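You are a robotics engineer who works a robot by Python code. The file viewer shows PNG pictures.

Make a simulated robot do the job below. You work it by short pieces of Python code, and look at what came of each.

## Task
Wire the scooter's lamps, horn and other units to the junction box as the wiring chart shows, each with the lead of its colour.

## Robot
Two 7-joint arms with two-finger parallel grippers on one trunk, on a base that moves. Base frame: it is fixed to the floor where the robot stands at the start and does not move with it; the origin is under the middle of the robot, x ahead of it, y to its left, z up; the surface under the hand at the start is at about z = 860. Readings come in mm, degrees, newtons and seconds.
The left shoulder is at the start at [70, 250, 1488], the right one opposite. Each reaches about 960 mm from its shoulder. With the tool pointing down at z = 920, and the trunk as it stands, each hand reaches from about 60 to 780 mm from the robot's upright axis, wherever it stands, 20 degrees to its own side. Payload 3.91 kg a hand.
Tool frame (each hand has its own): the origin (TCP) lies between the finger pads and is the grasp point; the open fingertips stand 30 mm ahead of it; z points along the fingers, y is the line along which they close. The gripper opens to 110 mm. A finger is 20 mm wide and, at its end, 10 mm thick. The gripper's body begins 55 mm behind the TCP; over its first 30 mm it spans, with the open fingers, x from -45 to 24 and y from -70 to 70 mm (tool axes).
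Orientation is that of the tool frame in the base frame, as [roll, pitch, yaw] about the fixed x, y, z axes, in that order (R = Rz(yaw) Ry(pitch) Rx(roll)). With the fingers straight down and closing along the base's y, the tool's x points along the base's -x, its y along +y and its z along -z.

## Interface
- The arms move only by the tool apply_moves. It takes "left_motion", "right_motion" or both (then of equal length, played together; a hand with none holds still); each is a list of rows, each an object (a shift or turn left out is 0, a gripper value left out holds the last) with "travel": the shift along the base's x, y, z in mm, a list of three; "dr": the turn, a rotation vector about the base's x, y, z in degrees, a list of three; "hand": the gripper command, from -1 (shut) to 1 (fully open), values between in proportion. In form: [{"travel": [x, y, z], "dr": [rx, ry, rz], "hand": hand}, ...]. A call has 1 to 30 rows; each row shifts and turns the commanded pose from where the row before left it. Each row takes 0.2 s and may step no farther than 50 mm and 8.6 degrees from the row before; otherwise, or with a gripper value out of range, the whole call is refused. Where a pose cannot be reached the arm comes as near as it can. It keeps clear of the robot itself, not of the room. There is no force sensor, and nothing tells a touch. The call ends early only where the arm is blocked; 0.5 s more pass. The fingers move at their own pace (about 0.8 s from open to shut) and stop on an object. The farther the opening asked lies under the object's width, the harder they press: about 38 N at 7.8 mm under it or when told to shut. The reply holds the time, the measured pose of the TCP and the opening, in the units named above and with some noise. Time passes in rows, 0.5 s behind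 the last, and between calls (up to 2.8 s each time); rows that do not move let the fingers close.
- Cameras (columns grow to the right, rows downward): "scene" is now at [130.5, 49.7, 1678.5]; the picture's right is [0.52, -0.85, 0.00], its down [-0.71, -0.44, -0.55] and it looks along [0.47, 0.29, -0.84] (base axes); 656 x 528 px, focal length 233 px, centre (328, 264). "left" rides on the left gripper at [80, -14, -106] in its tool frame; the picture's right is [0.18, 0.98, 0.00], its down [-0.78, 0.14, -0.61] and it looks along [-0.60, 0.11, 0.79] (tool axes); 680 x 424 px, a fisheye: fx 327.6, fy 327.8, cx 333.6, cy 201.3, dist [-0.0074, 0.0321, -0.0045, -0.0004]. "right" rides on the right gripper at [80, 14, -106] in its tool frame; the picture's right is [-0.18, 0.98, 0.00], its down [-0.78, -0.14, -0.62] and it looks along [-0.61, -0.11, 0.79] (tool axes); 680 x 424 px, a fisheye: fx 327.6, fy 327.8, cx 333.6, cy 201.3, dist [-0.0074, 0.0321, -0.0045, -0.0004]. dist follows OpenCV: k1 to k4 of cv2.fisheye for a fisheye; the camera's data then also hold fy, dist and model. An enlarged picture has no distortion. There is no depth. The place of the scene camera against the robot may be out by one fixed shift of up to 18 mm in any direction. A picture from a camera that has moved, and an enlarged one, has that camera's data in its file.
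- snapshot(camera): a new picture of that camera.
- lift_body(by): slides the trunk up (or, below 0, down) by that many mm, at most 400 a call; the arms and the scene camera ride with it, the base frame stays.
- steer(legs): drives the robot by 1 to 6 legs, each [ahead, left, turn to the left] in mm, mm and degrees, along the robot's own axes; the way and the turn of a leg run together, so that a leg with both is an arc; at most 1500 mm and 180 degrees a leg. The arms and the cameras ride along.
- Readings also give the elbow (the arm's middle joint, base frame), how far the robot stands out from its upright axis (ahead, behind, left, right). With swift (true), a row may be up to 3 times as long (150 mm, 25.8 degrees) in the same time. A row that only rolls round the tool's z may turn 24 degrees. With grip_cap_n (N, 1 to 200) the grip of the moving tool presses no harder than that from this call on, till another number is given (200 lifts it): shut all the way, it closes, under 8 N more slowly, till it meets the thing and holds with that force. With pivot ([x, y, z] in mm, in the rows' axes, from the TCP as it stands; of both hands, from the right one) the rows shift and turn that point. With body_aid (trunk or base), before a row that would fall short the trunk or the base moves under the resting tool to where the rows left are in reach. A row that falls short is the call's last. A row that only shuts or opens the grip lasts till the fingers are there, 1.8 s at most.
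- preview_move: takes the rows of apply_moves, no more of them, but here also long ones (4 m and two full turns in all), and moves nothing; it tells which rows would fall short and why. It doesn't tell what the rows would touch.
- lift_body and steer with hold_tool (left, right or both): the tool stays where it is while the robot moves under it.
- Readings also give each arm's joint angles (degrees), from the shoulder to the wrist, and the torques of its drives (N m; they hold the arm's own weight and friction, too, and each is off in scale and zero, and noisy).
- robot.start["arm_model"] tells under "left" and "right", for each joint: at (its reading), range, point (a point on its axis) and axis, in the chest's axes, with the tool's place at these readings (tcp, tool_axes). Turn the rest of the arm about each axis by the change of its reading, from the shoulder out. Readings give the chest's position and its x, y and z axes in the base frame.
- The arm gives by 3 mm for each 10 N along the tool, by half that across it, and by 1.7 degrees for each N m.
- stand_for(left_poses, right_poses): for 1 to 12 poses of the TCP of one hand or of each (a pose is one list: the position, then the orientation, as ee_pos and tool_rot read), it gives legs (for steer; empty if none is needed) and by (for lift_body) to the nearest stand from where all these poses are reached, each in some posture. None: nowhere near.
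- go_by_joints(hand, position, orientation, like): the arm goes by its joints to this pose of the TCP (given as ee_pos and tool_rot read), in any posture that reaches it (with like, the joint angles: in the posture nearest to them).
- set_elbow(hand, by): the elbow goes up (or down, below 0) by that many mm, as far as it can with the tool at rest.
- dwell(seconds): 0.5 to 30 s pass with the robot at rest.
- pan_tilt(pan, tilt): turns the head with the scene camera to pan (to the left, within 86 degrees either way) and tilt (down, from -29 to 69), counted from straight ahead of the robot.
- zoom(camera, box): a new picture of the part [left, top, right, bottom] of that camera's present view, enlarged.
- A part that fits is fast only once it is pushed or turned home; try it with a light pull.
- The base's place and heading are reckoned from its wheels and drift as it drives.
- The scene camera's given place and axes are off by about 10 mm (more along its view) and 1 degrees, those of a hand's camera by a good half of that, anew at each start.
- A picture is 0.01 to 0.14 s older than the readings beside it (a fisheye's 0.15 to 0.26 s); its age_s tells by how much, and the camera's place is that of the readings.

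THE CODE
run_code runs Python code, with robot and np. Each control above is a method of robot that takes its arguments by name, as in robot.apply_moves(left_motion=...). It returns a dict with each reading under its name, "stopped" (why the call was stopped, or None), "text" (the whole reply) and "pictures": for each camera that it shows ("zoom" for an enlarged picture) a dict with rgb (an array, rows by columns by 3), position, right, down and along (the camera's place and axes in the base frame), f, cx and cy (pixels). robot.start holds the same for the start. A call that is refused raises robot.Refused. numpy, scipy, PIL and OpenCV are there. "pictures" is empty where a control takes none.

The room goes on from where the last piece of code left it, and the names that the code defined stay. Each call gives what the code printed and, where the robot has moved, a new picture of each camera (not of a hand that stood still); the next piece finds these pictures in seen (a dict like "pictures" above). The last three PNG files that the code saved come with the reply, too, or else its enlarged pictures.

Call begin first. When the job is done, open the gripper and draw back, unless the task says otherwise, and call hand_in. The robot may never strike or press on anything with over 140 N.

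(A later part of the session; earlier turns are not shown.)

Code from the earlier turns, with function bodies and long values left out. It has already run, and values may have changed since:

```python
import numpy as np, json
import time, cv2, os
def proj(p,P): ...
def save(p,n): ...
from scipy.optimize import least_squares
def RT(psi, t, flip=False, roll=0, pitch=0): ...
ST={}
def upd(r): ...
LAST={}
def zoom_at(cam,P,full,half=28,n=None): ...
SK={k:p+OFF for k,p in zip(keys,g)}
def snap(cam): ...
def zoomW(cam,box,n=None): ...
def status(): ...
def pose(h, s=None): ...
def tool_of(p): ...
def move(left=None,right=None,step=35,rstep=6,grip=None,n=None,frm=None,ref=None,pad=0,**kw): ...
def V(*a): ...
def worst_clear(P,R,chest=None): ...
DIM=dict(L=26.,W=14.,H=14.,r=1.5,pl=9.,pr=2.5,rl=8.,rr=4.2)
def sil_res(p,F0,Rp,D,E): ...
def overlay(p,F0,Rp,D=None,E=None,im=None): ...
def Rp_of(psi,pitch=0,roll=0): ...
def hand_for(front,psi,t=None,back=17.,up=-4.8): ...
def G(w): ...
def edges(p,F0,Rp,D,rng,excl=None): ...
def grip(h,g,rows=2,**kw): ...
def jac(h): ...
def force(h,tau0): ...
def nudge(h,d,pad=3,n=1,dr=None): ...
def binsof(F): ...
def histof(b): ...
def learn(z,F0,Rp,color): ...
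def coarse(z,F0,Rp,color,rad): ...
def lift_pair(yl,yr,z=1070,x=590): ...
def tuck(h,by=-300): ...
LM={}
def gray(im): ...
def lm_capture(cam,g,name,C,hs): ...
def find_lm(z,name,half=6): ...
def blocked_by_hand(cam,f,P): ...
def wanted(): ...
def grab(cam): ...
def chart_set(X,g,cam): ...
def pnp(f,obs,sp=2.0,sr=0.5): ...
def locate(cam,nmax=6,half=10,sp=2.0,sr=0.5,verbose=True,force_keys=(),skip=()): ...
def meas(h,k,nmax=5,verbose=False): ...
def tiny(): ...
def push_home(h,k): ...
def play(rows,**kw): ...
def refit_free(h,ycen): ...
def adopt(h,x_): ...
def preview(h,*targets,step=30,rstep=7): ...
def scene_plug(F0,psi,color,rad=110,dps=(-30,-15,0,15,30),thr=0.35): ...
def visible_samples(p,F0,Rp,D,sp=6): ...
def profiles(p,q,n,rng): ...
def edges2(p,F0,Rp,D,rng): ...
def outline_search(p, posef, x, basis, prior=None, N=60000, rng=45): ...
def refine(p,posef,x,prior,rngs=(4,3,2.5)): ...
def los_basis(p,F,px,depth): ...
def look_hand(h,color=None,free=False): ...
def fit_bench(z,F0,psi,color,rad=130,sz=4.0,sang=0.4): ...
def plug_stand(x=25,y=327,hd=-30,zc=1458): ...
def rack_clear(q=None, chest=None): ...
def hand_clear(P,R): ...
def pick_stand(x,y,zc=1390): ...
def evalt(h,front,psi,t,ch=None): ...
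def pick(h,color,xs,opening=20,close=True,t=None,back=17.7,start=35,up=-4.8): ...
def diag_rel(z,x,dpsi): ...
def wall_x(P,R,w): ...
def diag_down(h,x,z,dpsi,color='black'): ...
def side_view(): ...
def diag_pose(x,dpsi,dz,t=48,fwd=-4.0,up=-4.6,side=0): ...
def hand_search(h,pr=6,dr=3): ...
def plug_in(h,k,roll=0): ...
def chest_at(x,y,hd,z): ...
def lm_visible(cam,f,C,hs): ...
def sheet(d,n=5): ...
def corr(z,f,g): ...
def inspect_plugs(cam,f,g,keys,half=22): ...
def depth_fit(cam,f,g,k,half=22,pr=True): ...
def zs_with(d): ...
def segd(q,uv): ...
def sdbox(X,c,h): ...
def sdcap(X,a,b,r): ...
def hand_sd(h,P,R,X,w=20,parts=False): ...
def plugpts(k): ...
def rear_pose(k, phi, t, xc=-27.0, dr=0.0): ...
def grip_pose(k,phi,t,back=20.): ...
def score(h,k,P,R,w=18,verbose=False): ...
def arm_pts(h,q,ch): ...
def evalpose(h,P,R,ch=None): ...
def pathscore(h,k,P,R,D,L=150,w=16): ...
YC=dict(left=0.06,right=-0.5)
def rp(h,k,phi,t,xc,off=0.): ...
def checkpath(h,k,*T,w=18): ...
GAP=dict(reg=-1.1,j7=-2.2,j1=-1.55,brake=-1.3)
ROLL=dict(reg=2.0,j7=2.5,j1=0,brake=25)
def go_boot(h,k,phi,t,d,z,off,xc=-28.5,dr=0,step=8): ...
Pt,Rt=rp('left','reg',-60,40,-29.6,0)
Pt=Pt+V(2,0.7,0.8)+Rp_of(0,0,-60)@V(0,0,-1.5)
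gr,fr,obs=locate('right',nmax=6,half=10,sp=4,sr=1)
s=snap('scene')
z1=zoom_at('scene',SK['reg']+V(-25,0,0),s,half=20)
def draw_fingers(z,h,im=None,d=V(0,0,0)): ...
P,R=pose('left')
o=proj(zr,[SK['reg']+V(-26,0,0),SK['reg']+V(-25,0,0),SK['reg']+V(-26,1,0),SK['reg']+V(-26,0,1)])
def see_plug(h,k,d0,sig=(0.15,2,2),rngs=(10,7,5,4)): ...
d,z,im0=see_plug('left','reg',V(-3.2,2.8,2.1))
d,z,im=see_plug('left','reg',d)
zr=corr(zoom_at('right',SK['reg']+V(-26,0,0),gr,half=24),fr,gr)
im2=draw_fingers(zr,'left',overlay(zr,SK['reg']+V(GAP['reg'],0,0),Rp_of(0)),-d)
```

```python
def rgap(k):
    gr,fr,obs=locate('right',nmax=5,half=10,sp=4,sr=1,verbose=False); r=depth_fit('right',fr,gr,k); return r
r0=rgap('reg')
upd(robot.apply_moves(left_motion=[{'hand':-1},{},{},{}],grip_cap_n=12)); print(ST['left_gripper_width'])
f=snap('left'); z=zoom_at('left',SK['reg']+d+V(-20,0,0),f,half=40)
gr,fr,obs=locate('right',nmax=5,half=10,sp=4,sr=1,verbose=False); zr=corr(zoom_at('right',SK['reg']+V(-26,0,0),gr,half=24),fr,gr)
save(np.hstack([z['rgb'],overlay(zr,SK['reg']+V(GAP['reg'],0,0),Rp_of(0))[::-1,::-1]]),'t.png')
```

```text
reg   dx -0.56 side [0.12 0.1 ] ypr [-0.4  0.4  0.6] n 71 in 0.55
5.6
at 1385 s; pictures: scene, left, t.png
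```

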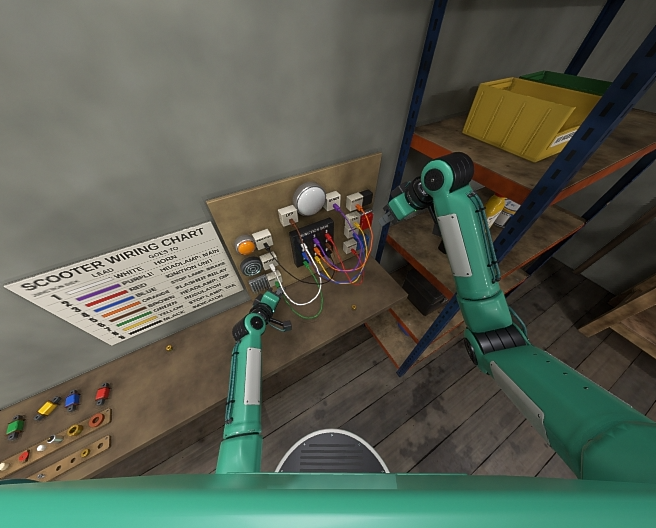

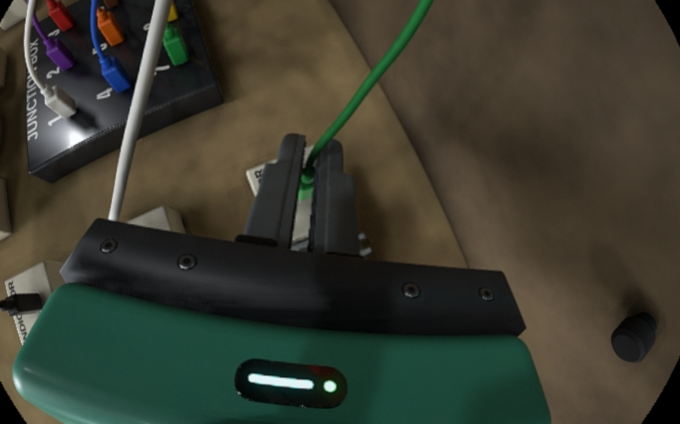

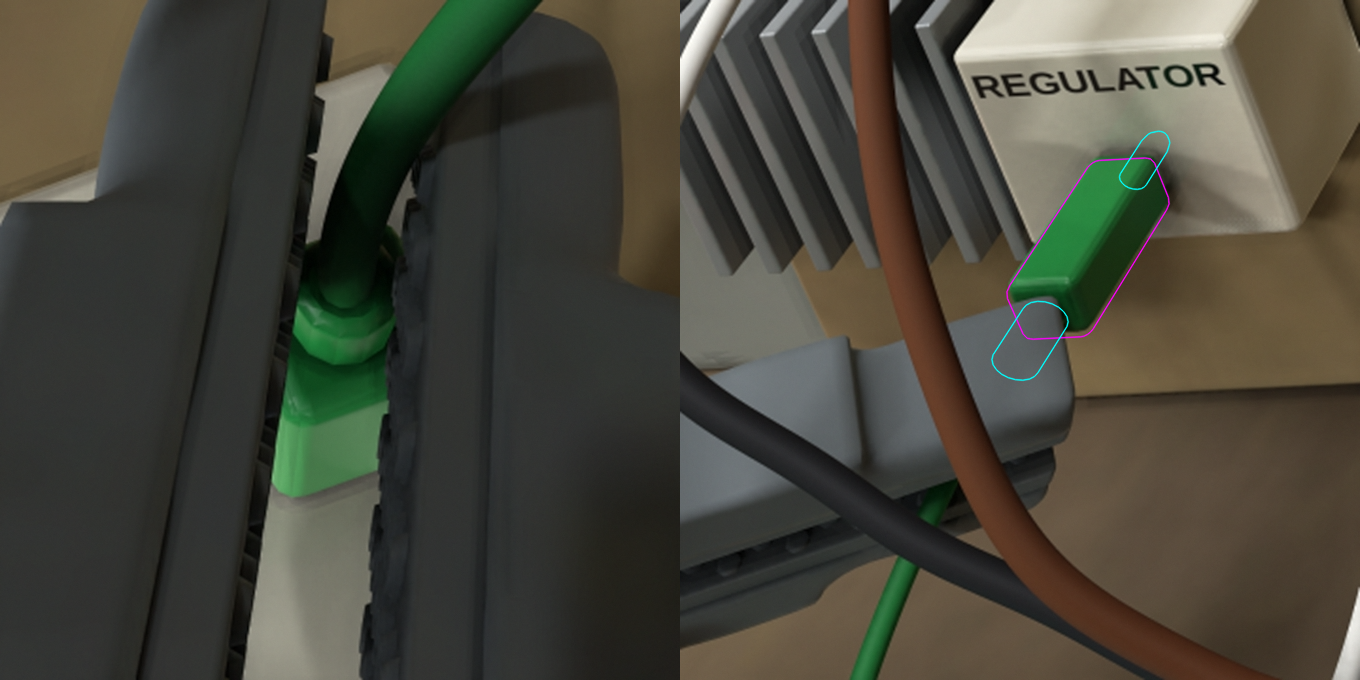

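```python
def subpix(im,T,c0,rad=40):
    x0,y0=c0; h_,w_=T.shape[:2]; X0=max(x0-rad,0);Y0=max(y0-rad,0)
    s=cv2.matchTemplate(im[Y0:y0+h_+rad,X0:x0+w_+rad],T,cv2.TM_CCOEFF_NORMED); j,i=np.unravel_index(s.argmax(),s.shape); sc=s[j,i]
    di=dj=0
    if 0<i<s.shape[1]-1 and 0<j<s.shape[0]-1:
        di=0.5*(s[j,i-1]-s[j,i+1])/(s[j,i-1]-2*sc+s[j,i+1]);dj=0.5*(s[j-1,i]-s[j+1,i])/(s[j-1,i]-2*sc+s[j+1,i])
    return V(X0+i+di-x0,Y0+j+dj-y0),sc
class Track:
    def __init__(s,cam,k,ref,half=24):
        s.cam=cam; gr,fr,_=locate(cam,nmax=5,half=10,sp=4,sr=1,verbose=False); c=SK[k]+V(-14,0,4); u,v=proj(gr,c)[0]
        s.box=[u-half,v-half,u+half,v+half]; z=corr(zoomW(cam,s.box),fr,gr); s.z=z; s.T=[]
        for C,r in((SK[k]+V(-7,0,2),48),(ref,45)):
            u,v=np.int32(proj(z,C)[0]); u=int(np.clip(u,r,679-r)); v=int(np.clip(v,r,679-r)); s.T.append(((u-r,v-r),z['rgb'][v-r:v+r,u-r:u+r].copy()))
        o=proj(z,[SK[k]+V(-7,0,0),SK[k]+V(-6,0,0)]); s.ax=o[1]-o[0]
    def __call__(s):
        z=zoomW(s.cam,s.box); s.last=z; (a,sa),(b,sb)=[subpix(z['rgb'],T,c) for c,T in s.T]
        return (a-b)@s.ax/(s.ax@s.ax),min(sa,sb)
tr=Track('right','reg',SK['reg']+V(0,0,22))
upd(robot.apply_moves(left_motion=[{'hand':-1},{},{}],grip_cap_n=200)); print('w',ST['left_gripper_width'],tr())
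tau0=np.array(ST['left_joint torques']); P0=pose('left')[0]; cmd=0
for i in range(7):
    nudge('left',[2,0,0],n=2); cmd+=2; fo=force('left',tau0); m,sc=tr()
    print('cmd',cmd,'force',np.round(fo,1),'plug moved %.2f (%.2f)'%(m,sc),'w',ST['left_gripper_width'])
    if fo[0]>19: break
save(np.hstack([tr.z['rgb'][::-1,::-1],tr.last['rgb'][::-1,::-1]]),'t.png')
```

```text
w 5.3 (np.float64(-0.06451677550528113), np.float32(0.98868716))
cmd 2 force [ 5.2 -1.8 -1.9] plug moved -0.03 (0.99) w 5.3
cmd 4 force [ 9.2 -2.4 -0.9] plug moved 0.37 (0.99) w 5.3
cmd 6 force [13.2 -2.9 -1.8] plug moved 0.30 (0.99) w 5.3
cmd 8 force [17.7 -3.6 -2.4] plug moved 0.42 (0.99) w 5.3
cmd 10 force [20.4 -3.3 -2.6] plug moved 0.35 (0.99) w 5.3
at 1396 s; pictures: scene, t.png
```

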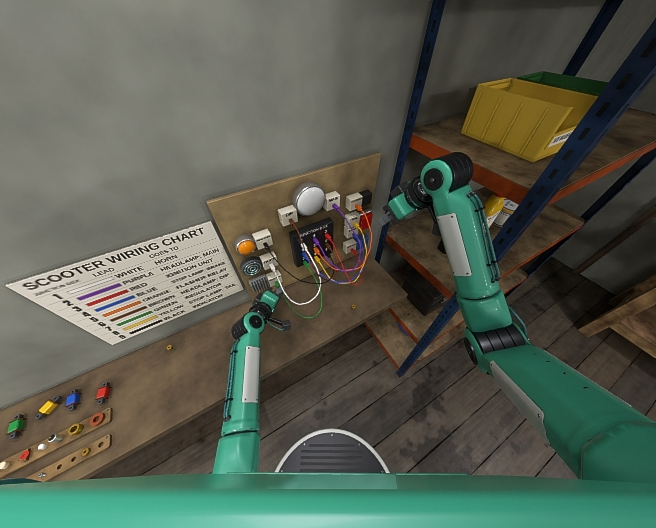

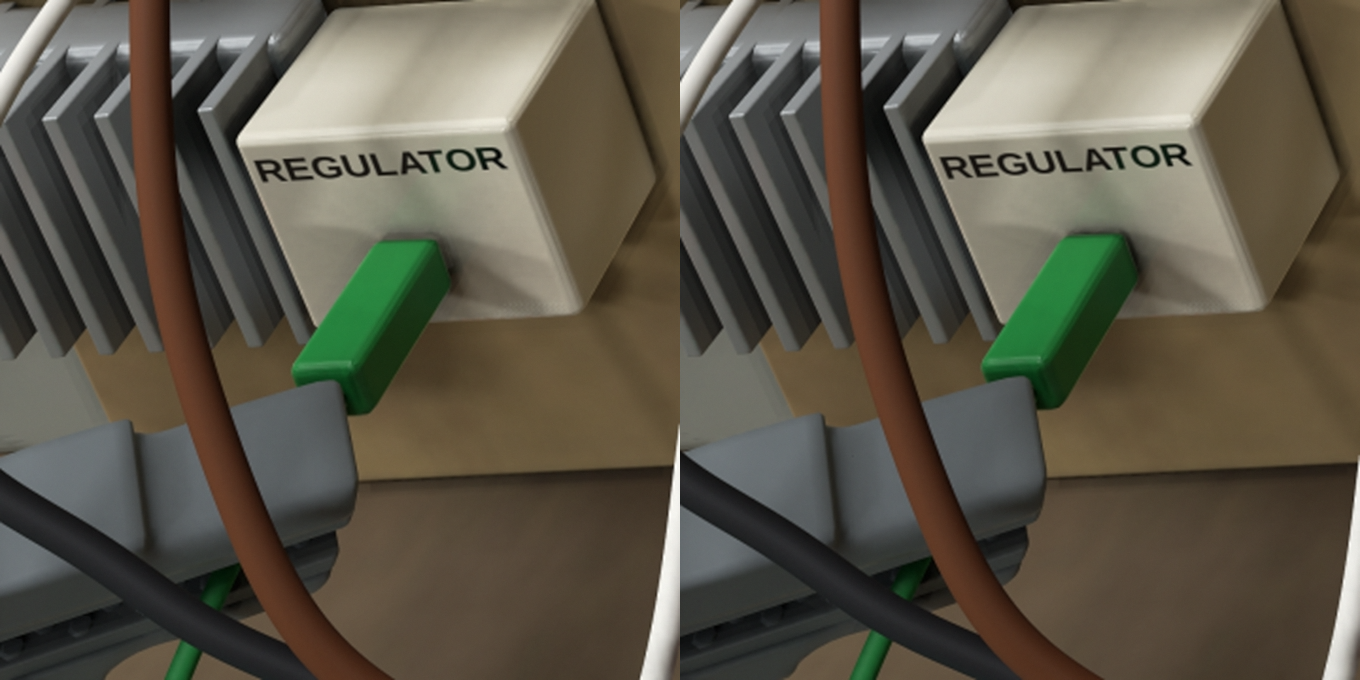

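```python
nudge('left',[-9,0,0],n=3); print(force('left',tau0),tr())
grip('left',G(16),rows=2); print(tr())
P,R=pose('left'); move(left=(P-R[:,2]*40,R),step=10,pad=2); print(tr())
move(left=(P-R[:,2]*150,R),step=25,pad=3)
gr,fr,obs=locate('right',nmax=8,half=10,sp=4,sr=1)
R3={k:depth_fit('right',fr,gr,k) for k in ('reg','horn','j7','j1','j4','brake')}
save(np.hstack([R3[k][2][120:560,150:530][::-1,::-1] for k in('reg','j7','horn') if R3[k]]),'t.png')
```

```text
[ 3.52 -1.31 -0.58] (np.float64(0.40540240894257323), np.float32(0.99259657))
(np.float64(0.40510189317861955), np.float32(0.99001855))
(np.float64(0.29160369108110856), np.float32(0.9782106))
right pnp ['tailL', 'dipR', 'd2', 'indL', 'd7', 'regL', 'hornR', 'd6'] d [-0.14 -1.65 -0.43  0.06  0.14 -0.02] res [0.04 0.13 0.18 0.05 0.05 0.03 0.09 0.17] failed ['ignL', 'ignR', 'd9']
reg   dx -0.20 side [0.06 0.02] ypr [0.1 0.1 0.1] n 77 in 0.44
horn  dx -0.33 side [-0. -0.] ypr [-0.1  0.   0.6] n 58 in 0.90
j7    dx -2.21 side [0.06 0.03] ypr [-0.5  0.5  2.4] n 48 in 0.67
j1    dx -1.75 side [0.12 0.09] ypr [-0.7  0.6 -0.2] n 73 in 0.99
j4    dx -0.35 side [0.09 0.05] ypr [-0.1  0.3 -0.1] n 71 in 0.83
brake dx -1.27 side [ 0.06 -0.01] ypr [-0.6  0.  -0.3] n 43 in 0.86
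at 1405 s; pictures: scene, left, t.png
```

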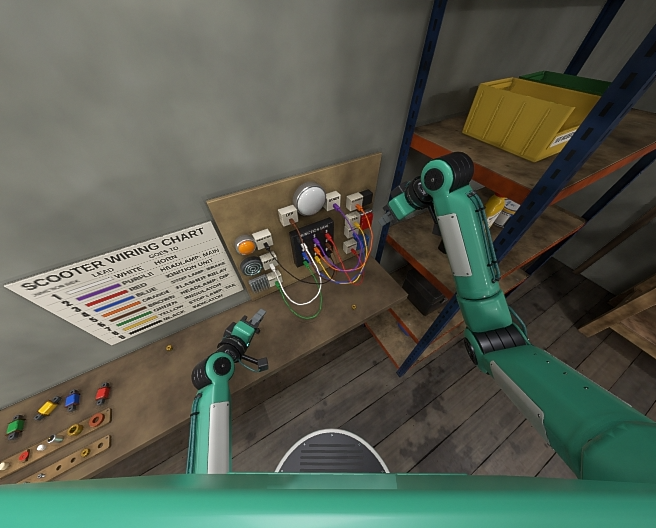

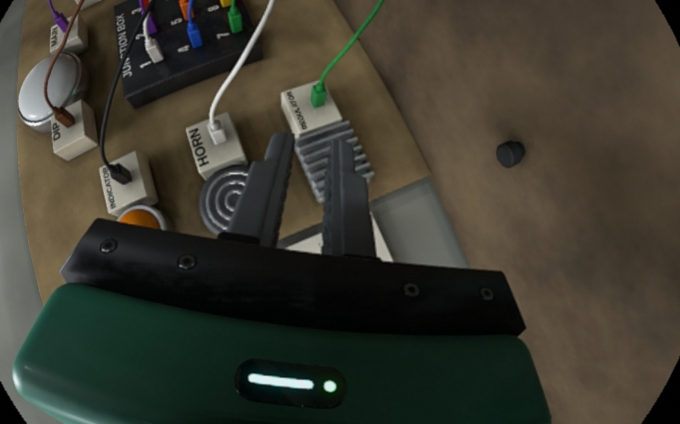

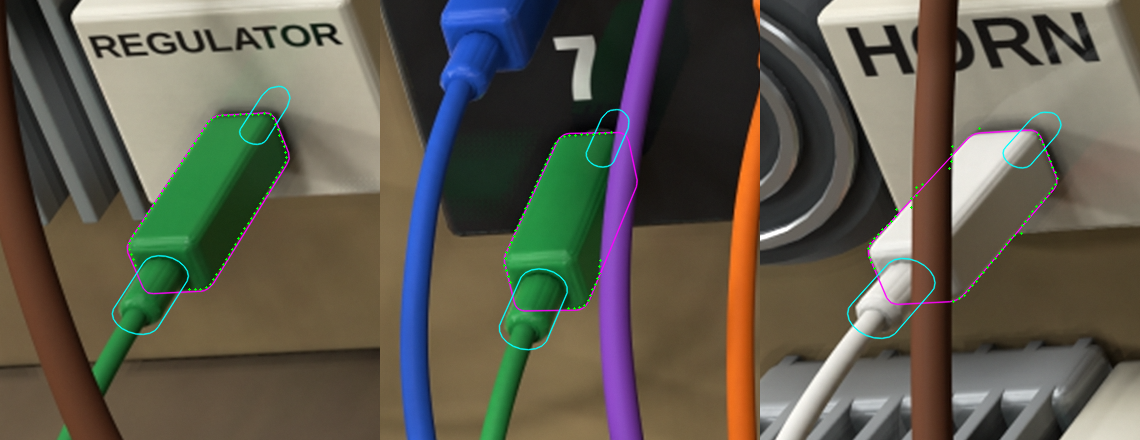

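```python
tiny(); GAP['reg']=-0.1
move(right=(V(540,-110,1270),RT(10,32)),step=25)
T0=rp('left','j7',-60,50,-32,215); T1=rp('left','j7',-60,50,-32,70); T2=rp('left','j7',-60,50,-32,0)
checkpath('left','j7',T0); checkpath('left','j7',T0,T1); checkpath('left','j7',T0,T1,T2)
move(left=T0,step=25); move(left=T1,step=15,pad=4); status()
g,f,obs=locate('left',nmax=7,half=10,sp=4,sr=1)
s=snap('scene'); z1=zoom_at('scene',V(620,80,1040),s,half=45); save(z1['rgb'],'t.png')
```

```text
path hard 99 worst 0.0 [] | every row is in reach
path hard 60 worst 0.7 ['black:fing 7@174(max 7)'] | every row is in reach
path hard 24 worst 3.4 ['white:body 3@109(max 3)', 'black:body 24@164(max 24)'] | every row is in reach
left P [ 598.    96.6 1028.6] rpy [-110.4   22.3 -134.3] w 16.2 q [ -3.  -8. -14. 100. -21. -28.  80.] el [ 187.  452. 1054.]
right P [ 540.2 -110.3 1268.1] rpy [-180.    31.9 -169.8] w 11.8 q [  43.   11.  -21.  102.   36. -104.   -5.] el [ 170. -128. 1175.]
chest [  34.  319. 1451.] t 1411.7 stopped None rack 159
left pnp ['jbL', 'd9', 'mainL', 'flashL', 'd2', 'd6'] d [-0.15 -2.68 -0.8   0.1  -0.1   0.05] res [0.29 0.05 0.06 0.04 0.23 0.12] failed ['d1', 'd8', 'd5', 'd3', 'jbR', 'mainR']
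at 1412 s; pictures: scene, right, left, t.png
```

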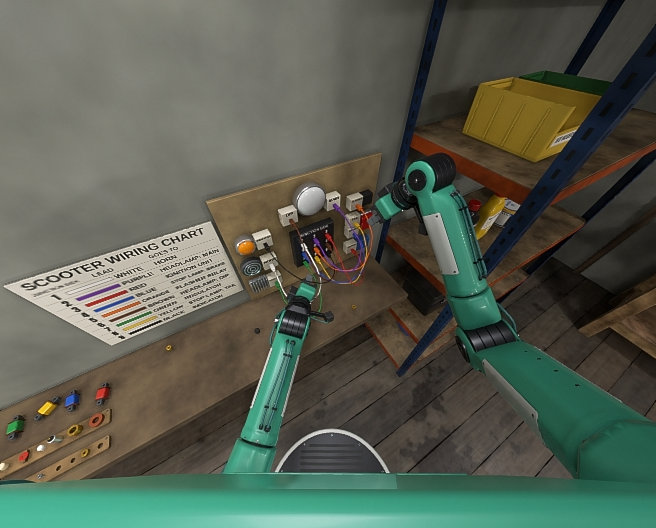

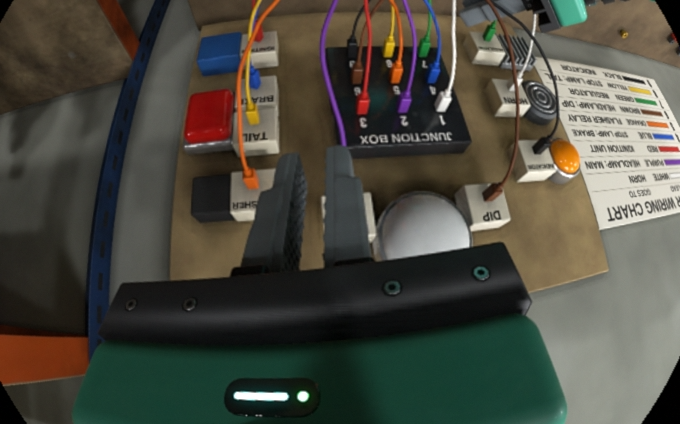

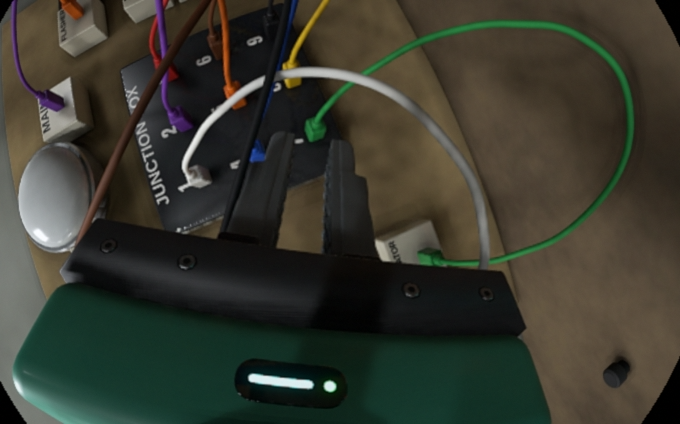

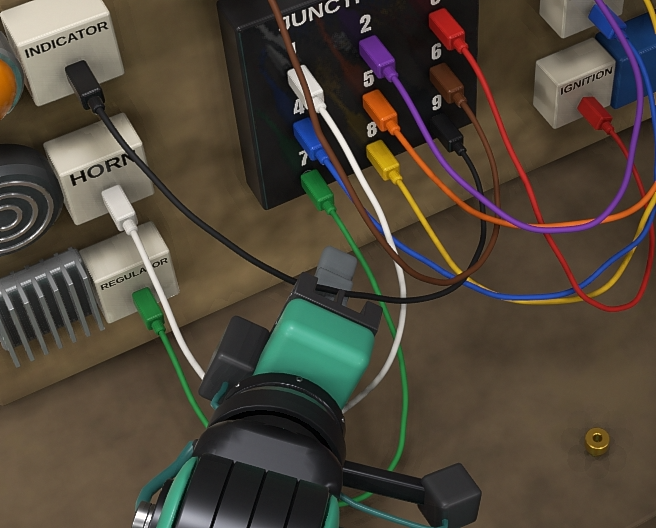

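```python
def go_boot_g(h,k,phi,t,g,off,xc=-30.5,dr=-1.5,step=8):
    P,R=rp(h,k,phi,t,xc+GAP[k],off); P=P+Rp_of(0,0,phi)@V(0,0,dr)
    return move(**{h:(P,R)},frm={h:tool_of(g)},step=step,pad=3)
go_boot_g('left','j7',-60,50,g,25)
g,f,obs=locate('left',nmax=7,half=10,sp=4,sr=1); depth_fit('left',f,g,'j7',half=36)
s=snap('scene'); z1=zoom_at('scene',V(640,70,1050),s,half=42); save(z1['rgb'],'t.png'); status()
```

```text
left pnp ['d9', 'd6'] d [ 1.38 -2.03 -0.38  0.43 -0.03 -0.27] res [0. 0.] failed ['d8', 'd5', 'd2', 'jbR', 'd3']
j7    dx 0.85 side [-0.17  0.23] ypr [ 0.3  0.7 -0.2] n 96 in 0.55
left P [ 634.7   71.5 1013.5] rpy [-110.4   22.3 -134.3] w 16.2 q [  3.  -8. -12.  91. -20. -25.  80.] el [ 219.  428. 1059.]
right P [ 540.  -110.  1268.3] rpy [-180.    31.9 -169.8] w 11.8 q [  43.   11.  -21.  102.   36. -104.   -5.] el [ 170. -128. 1175.]
chest [  34.  319. 1451.] t 1413.6 stopped None rack 159
at 1414 s; pictures: scene, left, t.png
```

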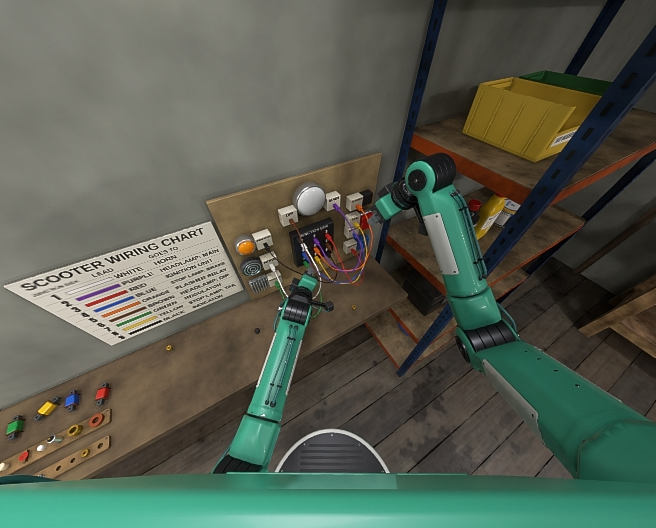

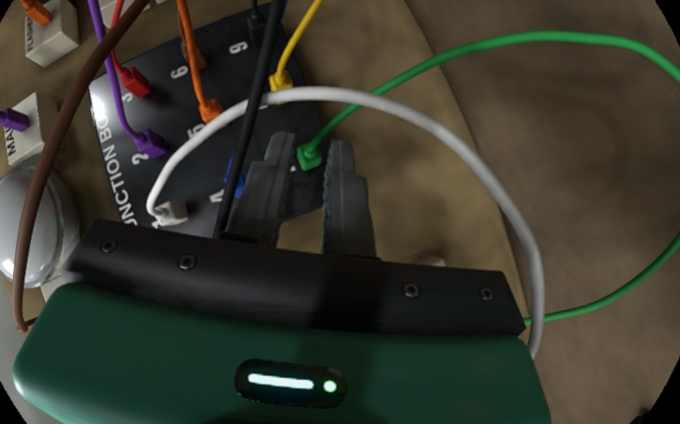

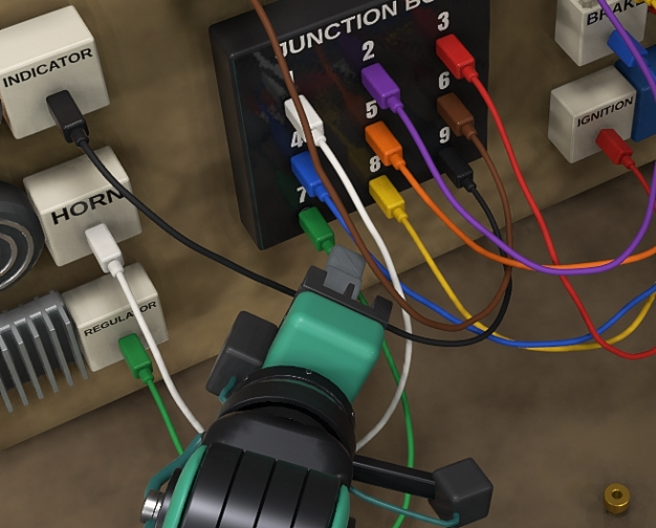

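```python
d,z,im0=see_plug('left','j7',V(0.2,2.7,0.8),sig=(0.3,2,2))
go_boot('left','j7',-60,50,d,z,0,xc=-30.5,dr=-1.5,step=6)
d,z,im=see_plug('left','j7',d,sig=(0.3,2,2))
gr,fr,obs=locate('right',nmax=6,half=10,sp=4,sr=1); zr=corr(zoom_at('right',SK['j7']+V(-24,0,0),gr,half=24),fr,gr)
im2=draw_fingers(zr,'left',overlay(zr,SK['j7']+V(GAP['j7'],0,0),Rp_of(0)),-d)
save(np.hstack([im0[100:600,130:550],im[100:600,130:550],im2[::-1,::-1][100:600,130:550]]),'t.png')
```

```text
left j7 d [ 0.26  2.81  1.13 -0.1   0.11 -0.17] n 97 in 0.92 corner-front [-48.9  12.3   6.8] boot in tool [-11.5  -0.3  53.4]
left j7 d [ 0.36  3.5   1.53 -0.09  0.08 -0.26] n 111 in 0.92 corner-front [-29.5  -1.6  -0.8] boot in tool [-11.1   0.1  28.5]
right pnp ['jbR', 'dipR', 'tailL', 'd7', 'ignL', 'indL'] d [ 0.19  0.8  -0.28  0.05  0.13  0.  ] res [0.14 0.08 0.1  0.07 0.02 0.13] failed ['tailR']
at 1415 s; pictures: scene, left, t.png
```

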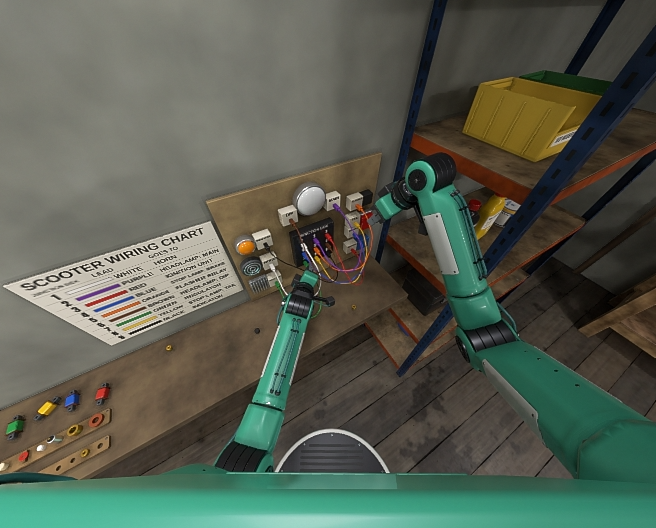

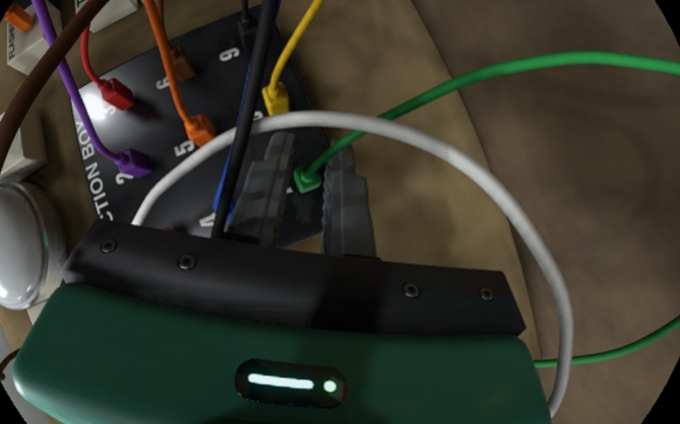

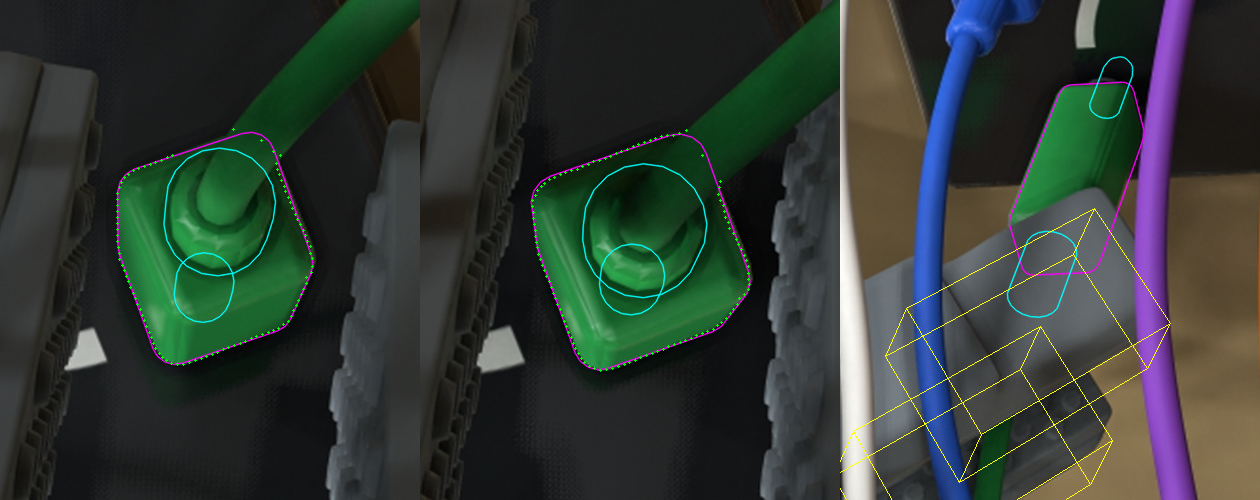

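```python
d,z,im0=see_plug('left','j7',d+V(-3.2,0.5,0.2),sig=(0.15,2,2))
go_boot('left','j7',-60,50,d,z,0,xc=-30.0,dr=-1.5,step=4)
d,z,im0=see_plug('left','j7',d,sig=(0.15,2,2))
if abs(LAST['sp'][2][1]-YC['left'])<0.9:
    upd(robot.apply_moves(left_motion=[{'hand':-1},{},{},{}],grip_cap_n=12))
print(ST['left_gripper_width'])
f=snap('left'); z=zoom_at('left',SK['j7']+d+V(-20,0,0),f,half=40)
gr,fr,obs=locate('right',nmax=5,half=10,sp=4,sr=1,verbose=False); zr=corr(zoom_at('right',SK['j7']+V(-24,0,0),gr,half=24),fr,gr)
save(np.hstack([z['rgb'],overlay(zr,SK['j7']+V(GAP['j7'],0,0),Rp_of(0))[::-1,::-1]]),'t.png')
```

```text
left j7 d [-2.8   3.72  1.63 -0.34  0.3   0.02] n 117 in 0.68 corner-front [-26.4  -1.8  -0.9] boot in tool [-9.2  0.1 25.9]
left j7 d [-2.76  2.6   0.97 -0.24  0.23  0.  ] n 112 in 0.79 corner-front [-30.7  -1.5  -0.9] boot in tool [-11.8  -0.1  29.4]
5.8
at 1418 s; pictures: scene, left, t.png
```

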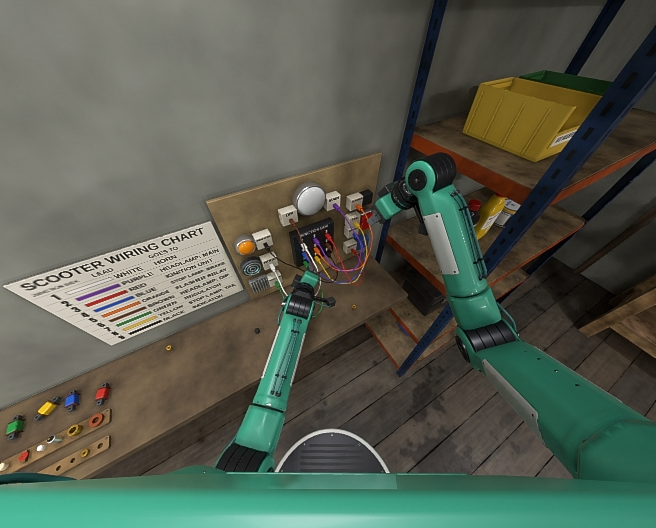

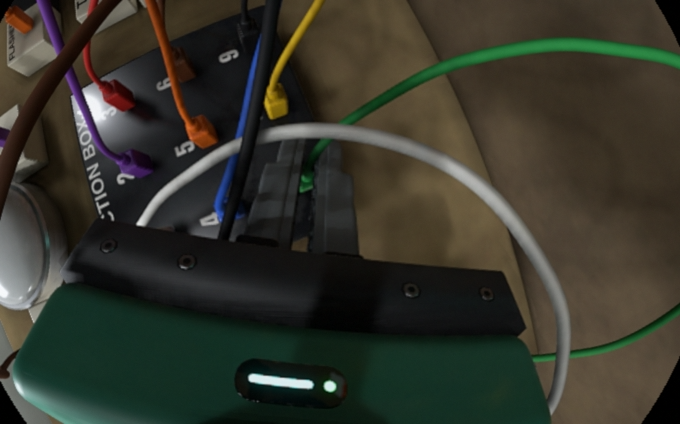

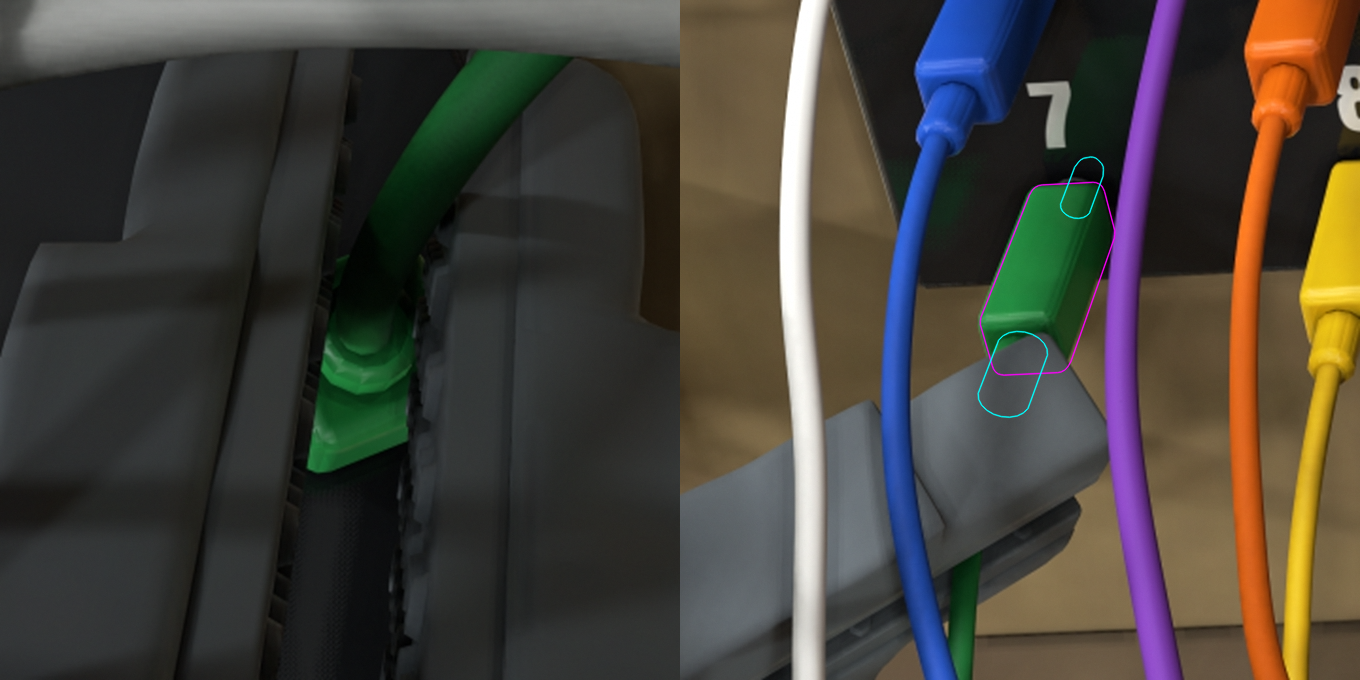

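```python
class Track:
    def __init__(s,cam,k,ref,pp=V(-4,5,6),rr=(24,34),half=24):
        s.cam=cam; gr,fr,_=locate(cam,nmax=5,half=10,sp=4,sr=1,verbose=False); c=SK[k]+V(-14,0,4); u,v=proj(gr,c)[0]
        s.box=[u-half,v-half,u+half,v+half]; z=corr(zoomW(cam,s.box),fr,gr); s.z=z; s.T=[]
        for C,r in((SK[k]+pp,rr[0]),(ref,rr[1])):
            u,v=np.int32(proj(z,C)[0]); u=int(np.clip(u,r,679-r)); v=int(np.clip(v,r,679-r)); s.T.append(((u-r,v-r),z['rgb'][v-r:v+r,u-r:u+r].copy()))
        o=proj(z,[SK[k]+V(-7,0,0),SK[k]+V(-6,0,0)]); s.ax=o[1]-o[0]
    def __call__(s):
        z=zoomW(s.cam,s.box); s.last=z; (a,sa),(b,sb)=[subpix(z['rgb'],T,c) for c,T in s.T]
        return round(float((a-b)@s.ax/(s.ax@s.ax)),2),round(float(min(sa,sb)),2)
def press(h,tr,nmax=8):
    upd(robot.apply_moves(**{h+'_motion':[{'hand':-1},{},{}]},grip_cap_n=200)); print('w',ST[h+'_gripper_width'],tr())
    tau0=np.array(ST[h+'_joint torques']); cmd=0
    for i in range(nmax):
        nudge(h,[2,0,0],n=2); cmd+=2; fo=force(h,tau0); m,sc=tr()
        print('cmd',cmd,'force',np.round(fo,1),'plug moved %.2f (%.2f)'%(m,sc),'w',ST[h+'_gripper_width'])
        if fo[0]>18: break
    save(np.hstack([tr.z['rgb'][::-1,::-1],tr.last['rgb'][::-1,::-1]]),'t.png')
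    nudge(h,[-(cmd-max(m,0)-2.0),0,0],n=3); print('unloaded',np.round(force(h,tau0),1),tr())
    return tau0
tr=Track('right','j7',LM['d7']['C']); tau0=press('left',tr)
```

```text
w 5.3 (-0.03, 1.0)
cmd 2 force [ 3.7 -0.3 -0.2] plug moved 0.01 (0.99) w 5.3
cmd 4 force [8.3 0.2 0.1] plug moved 0.17 (1.00) w 5.3
cmd 6 force [ 9.4  0.2 -0.4] plug moved 1.19 (1.00) w 5.3
cmd 8 force [12.   0.7 -0.9] plug moved 1.99 (0.99) w 5.3
cmd 10 force [17.4  0.2 -1.4] plug moved 2.01 (0.99) w 5.3
cmd 12 force [21.  -1.5 -1.5] plug moved 2.01 (0.99) w 5.3
unloaded [ 4.7  1.3 -0.5] (2.06, 1.0)
at 1427 s; pictures: scene, t.png
```

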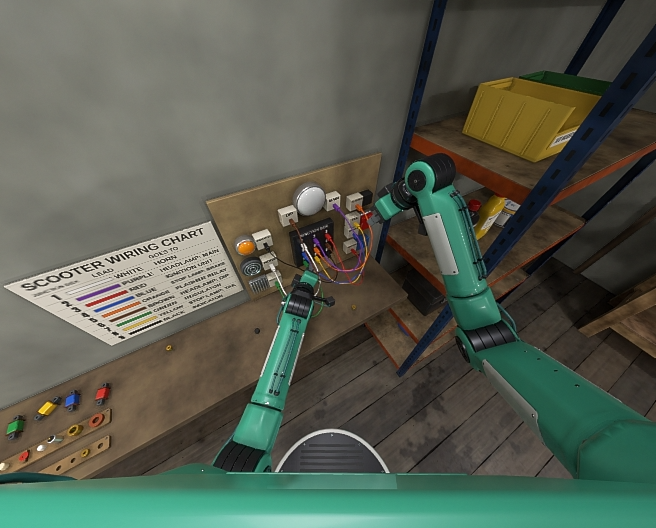

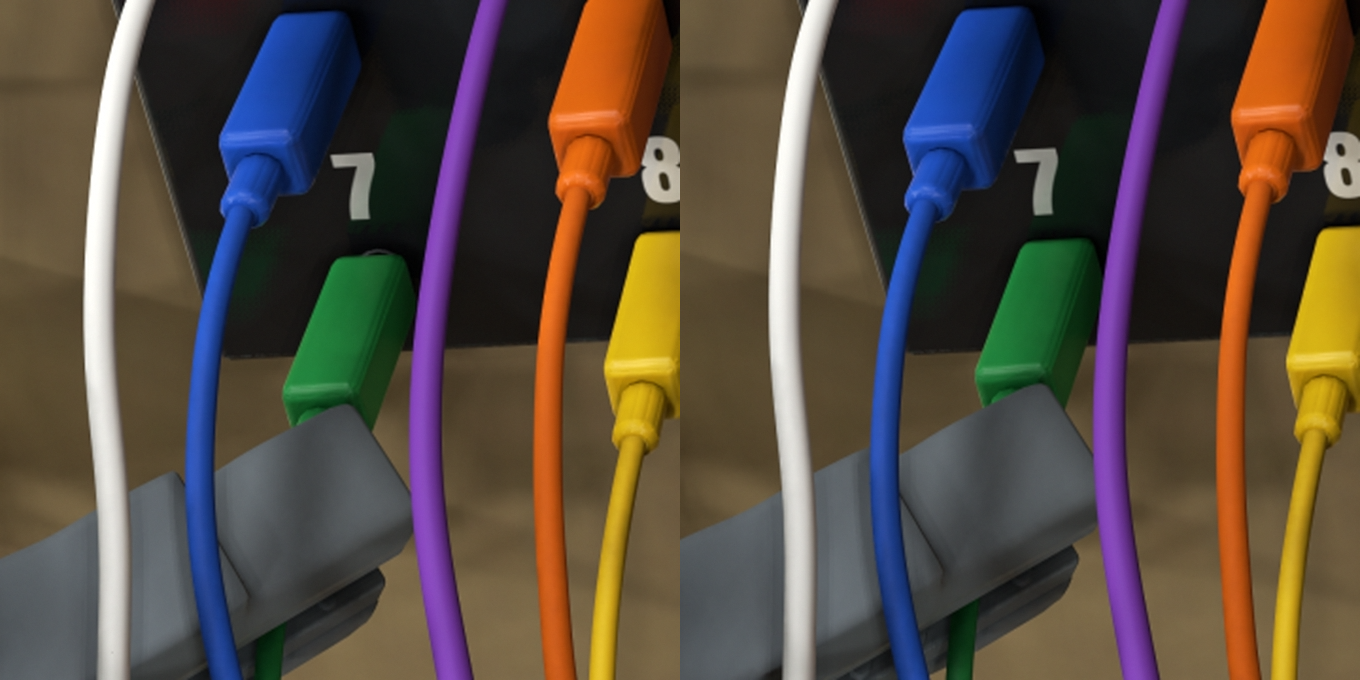

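```python
GAP['j7']=-0.15
grip('left',G(16),rows=2); print(tr())
P,R=pose('left'); move(left=(P-R[:,2]*70,R),step=9,pad=3); print(tr())
s=snap('scene'); z1=zoom_at('scene',V(640,70,1050),s,half=42); save(z1['rgb'],'t.png')
```

```text
(2.06, 0.99)
(2.07, 0.99)
at 1430 s; pictures: scene, left, t.png
```

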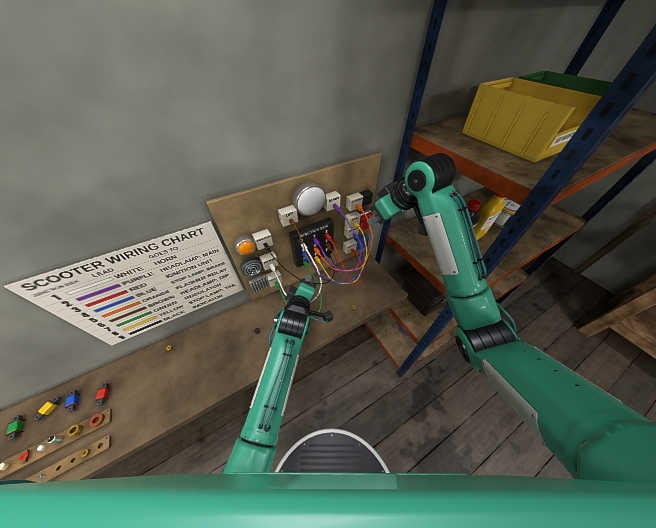

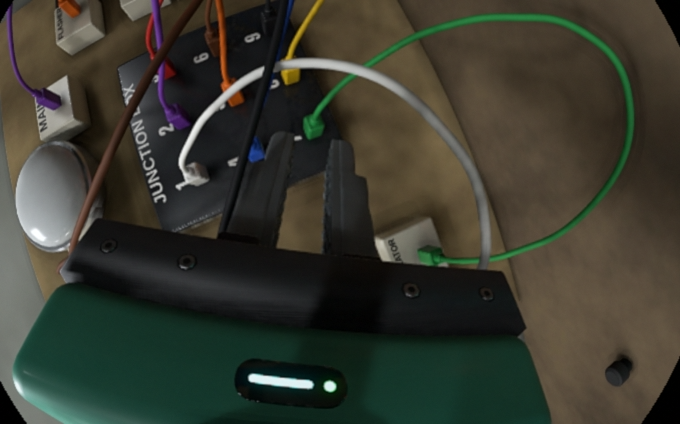

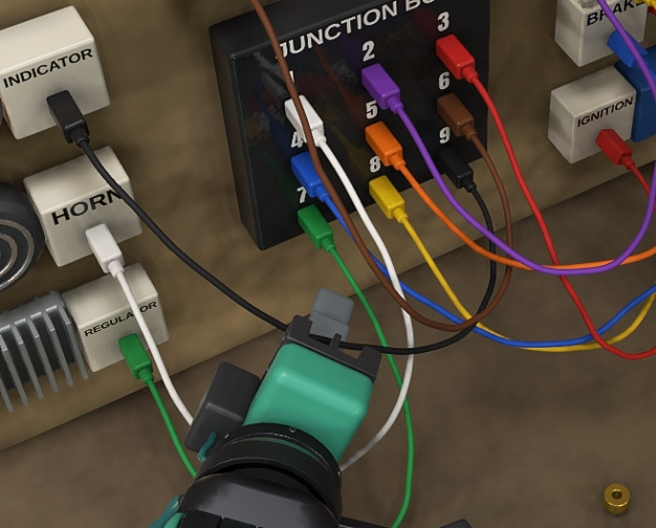

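```python
P,R=pose('left'); move(left=(P-R[:,2]*45,R),step=9,pad=3)
s=snap('scene'); z1=zoom_at('scene',V(620,80,1050),s,half=45); save(z1['rgb'],'t.png')
```

```text
at 1432 s; pictures: scene, left, t.png
```

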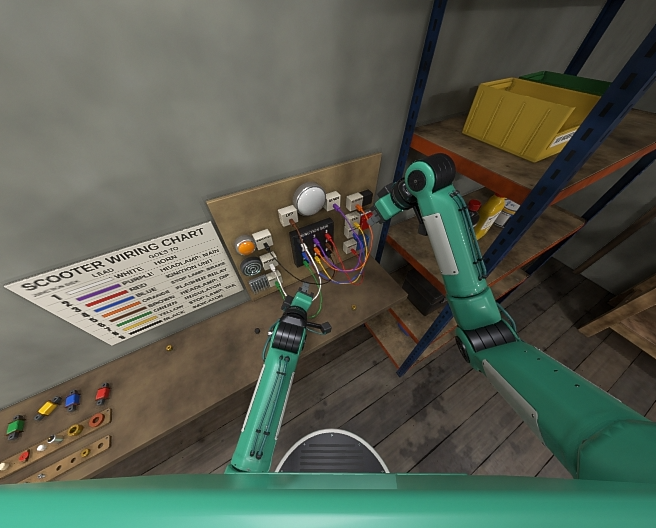

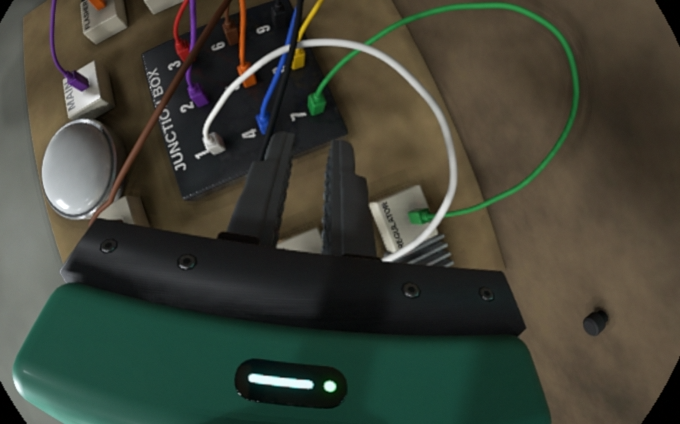

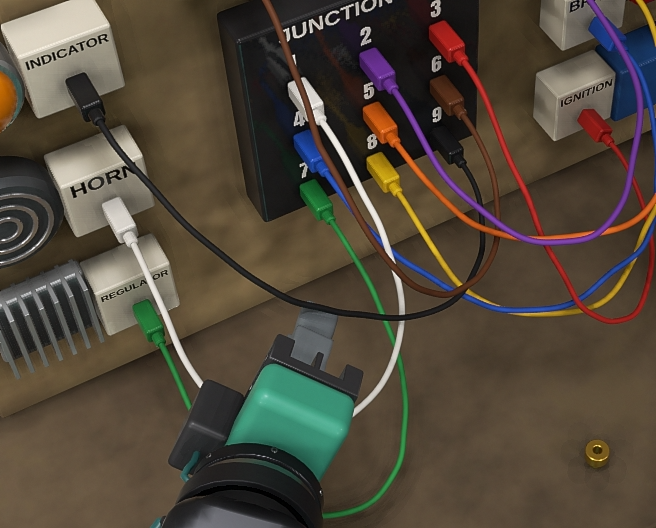

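```python
tiny()
P,R=pose('left'); move(left=(P-R[:,2]*100,R),step=15)
TL=hand_for(V(640,335,1135),-58,55); checkpath('left','j7',TL); move(left=TL,step=25,pad=1)
T0=rp('right','j1',40,42,-33,130); T1=rp('right','j1',40,42,-33,40); T2=rp('right','j1',40,42,-33,0)
checkpath('right','j1',T0); checkpath('right','j1',T0,T1,T2); print(worst_clear(*T0))
move(right=T0,step=20,grip={'right':G(16)}); move(right=T1,step=15,pad=4); status()
g,f,obs=locate('right',nmax=7,half=10,sp=4,sr=1); depth_fit('right',f,g,'j1',half=36)
s=snap('scene'); z1=zoom_at('scene',V(640,20,1130),s,half=48); save(z1['rgb'],'t.png')
```

```text
path hard 99 worst 0.0 [] | every row is in reach
path hard 99 worst 0.0 [] | every row is in reach
path hard 22 worst 0.0 [] | every row is in reach
48.64913822919044
left P [ 622.1  367.7 1156.8] rpy [-179.6   55.3  122.3] w 15.8 q [  1.  80. -30. 128.  30. -25.  41.] el [ 428.  833. 1369.]
right P [ 627.7   21.2 1127.5] rpy [131.6  30.7 149.7] w 16.1 q [ 27.  -8. -13.  85.  40. -75.   4.] el [ 169.   22. 1107.]
chest [  35.  323. 1451.] t 1442.1 stopped None rack 249
right pnp ['d6', 'indR', 'ignL', 'hornR', 'd9', 'indL', 'hornL'] d [-0.13  0.77  1.89  0.03  0.07 -0.1 ] res [0.12 0.02 0.05 0.04 0.18 0.03 0.01] failed ['d4', 'd7', 'd8']
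at 1442 s; pictures: scene, right, left, t.png
```

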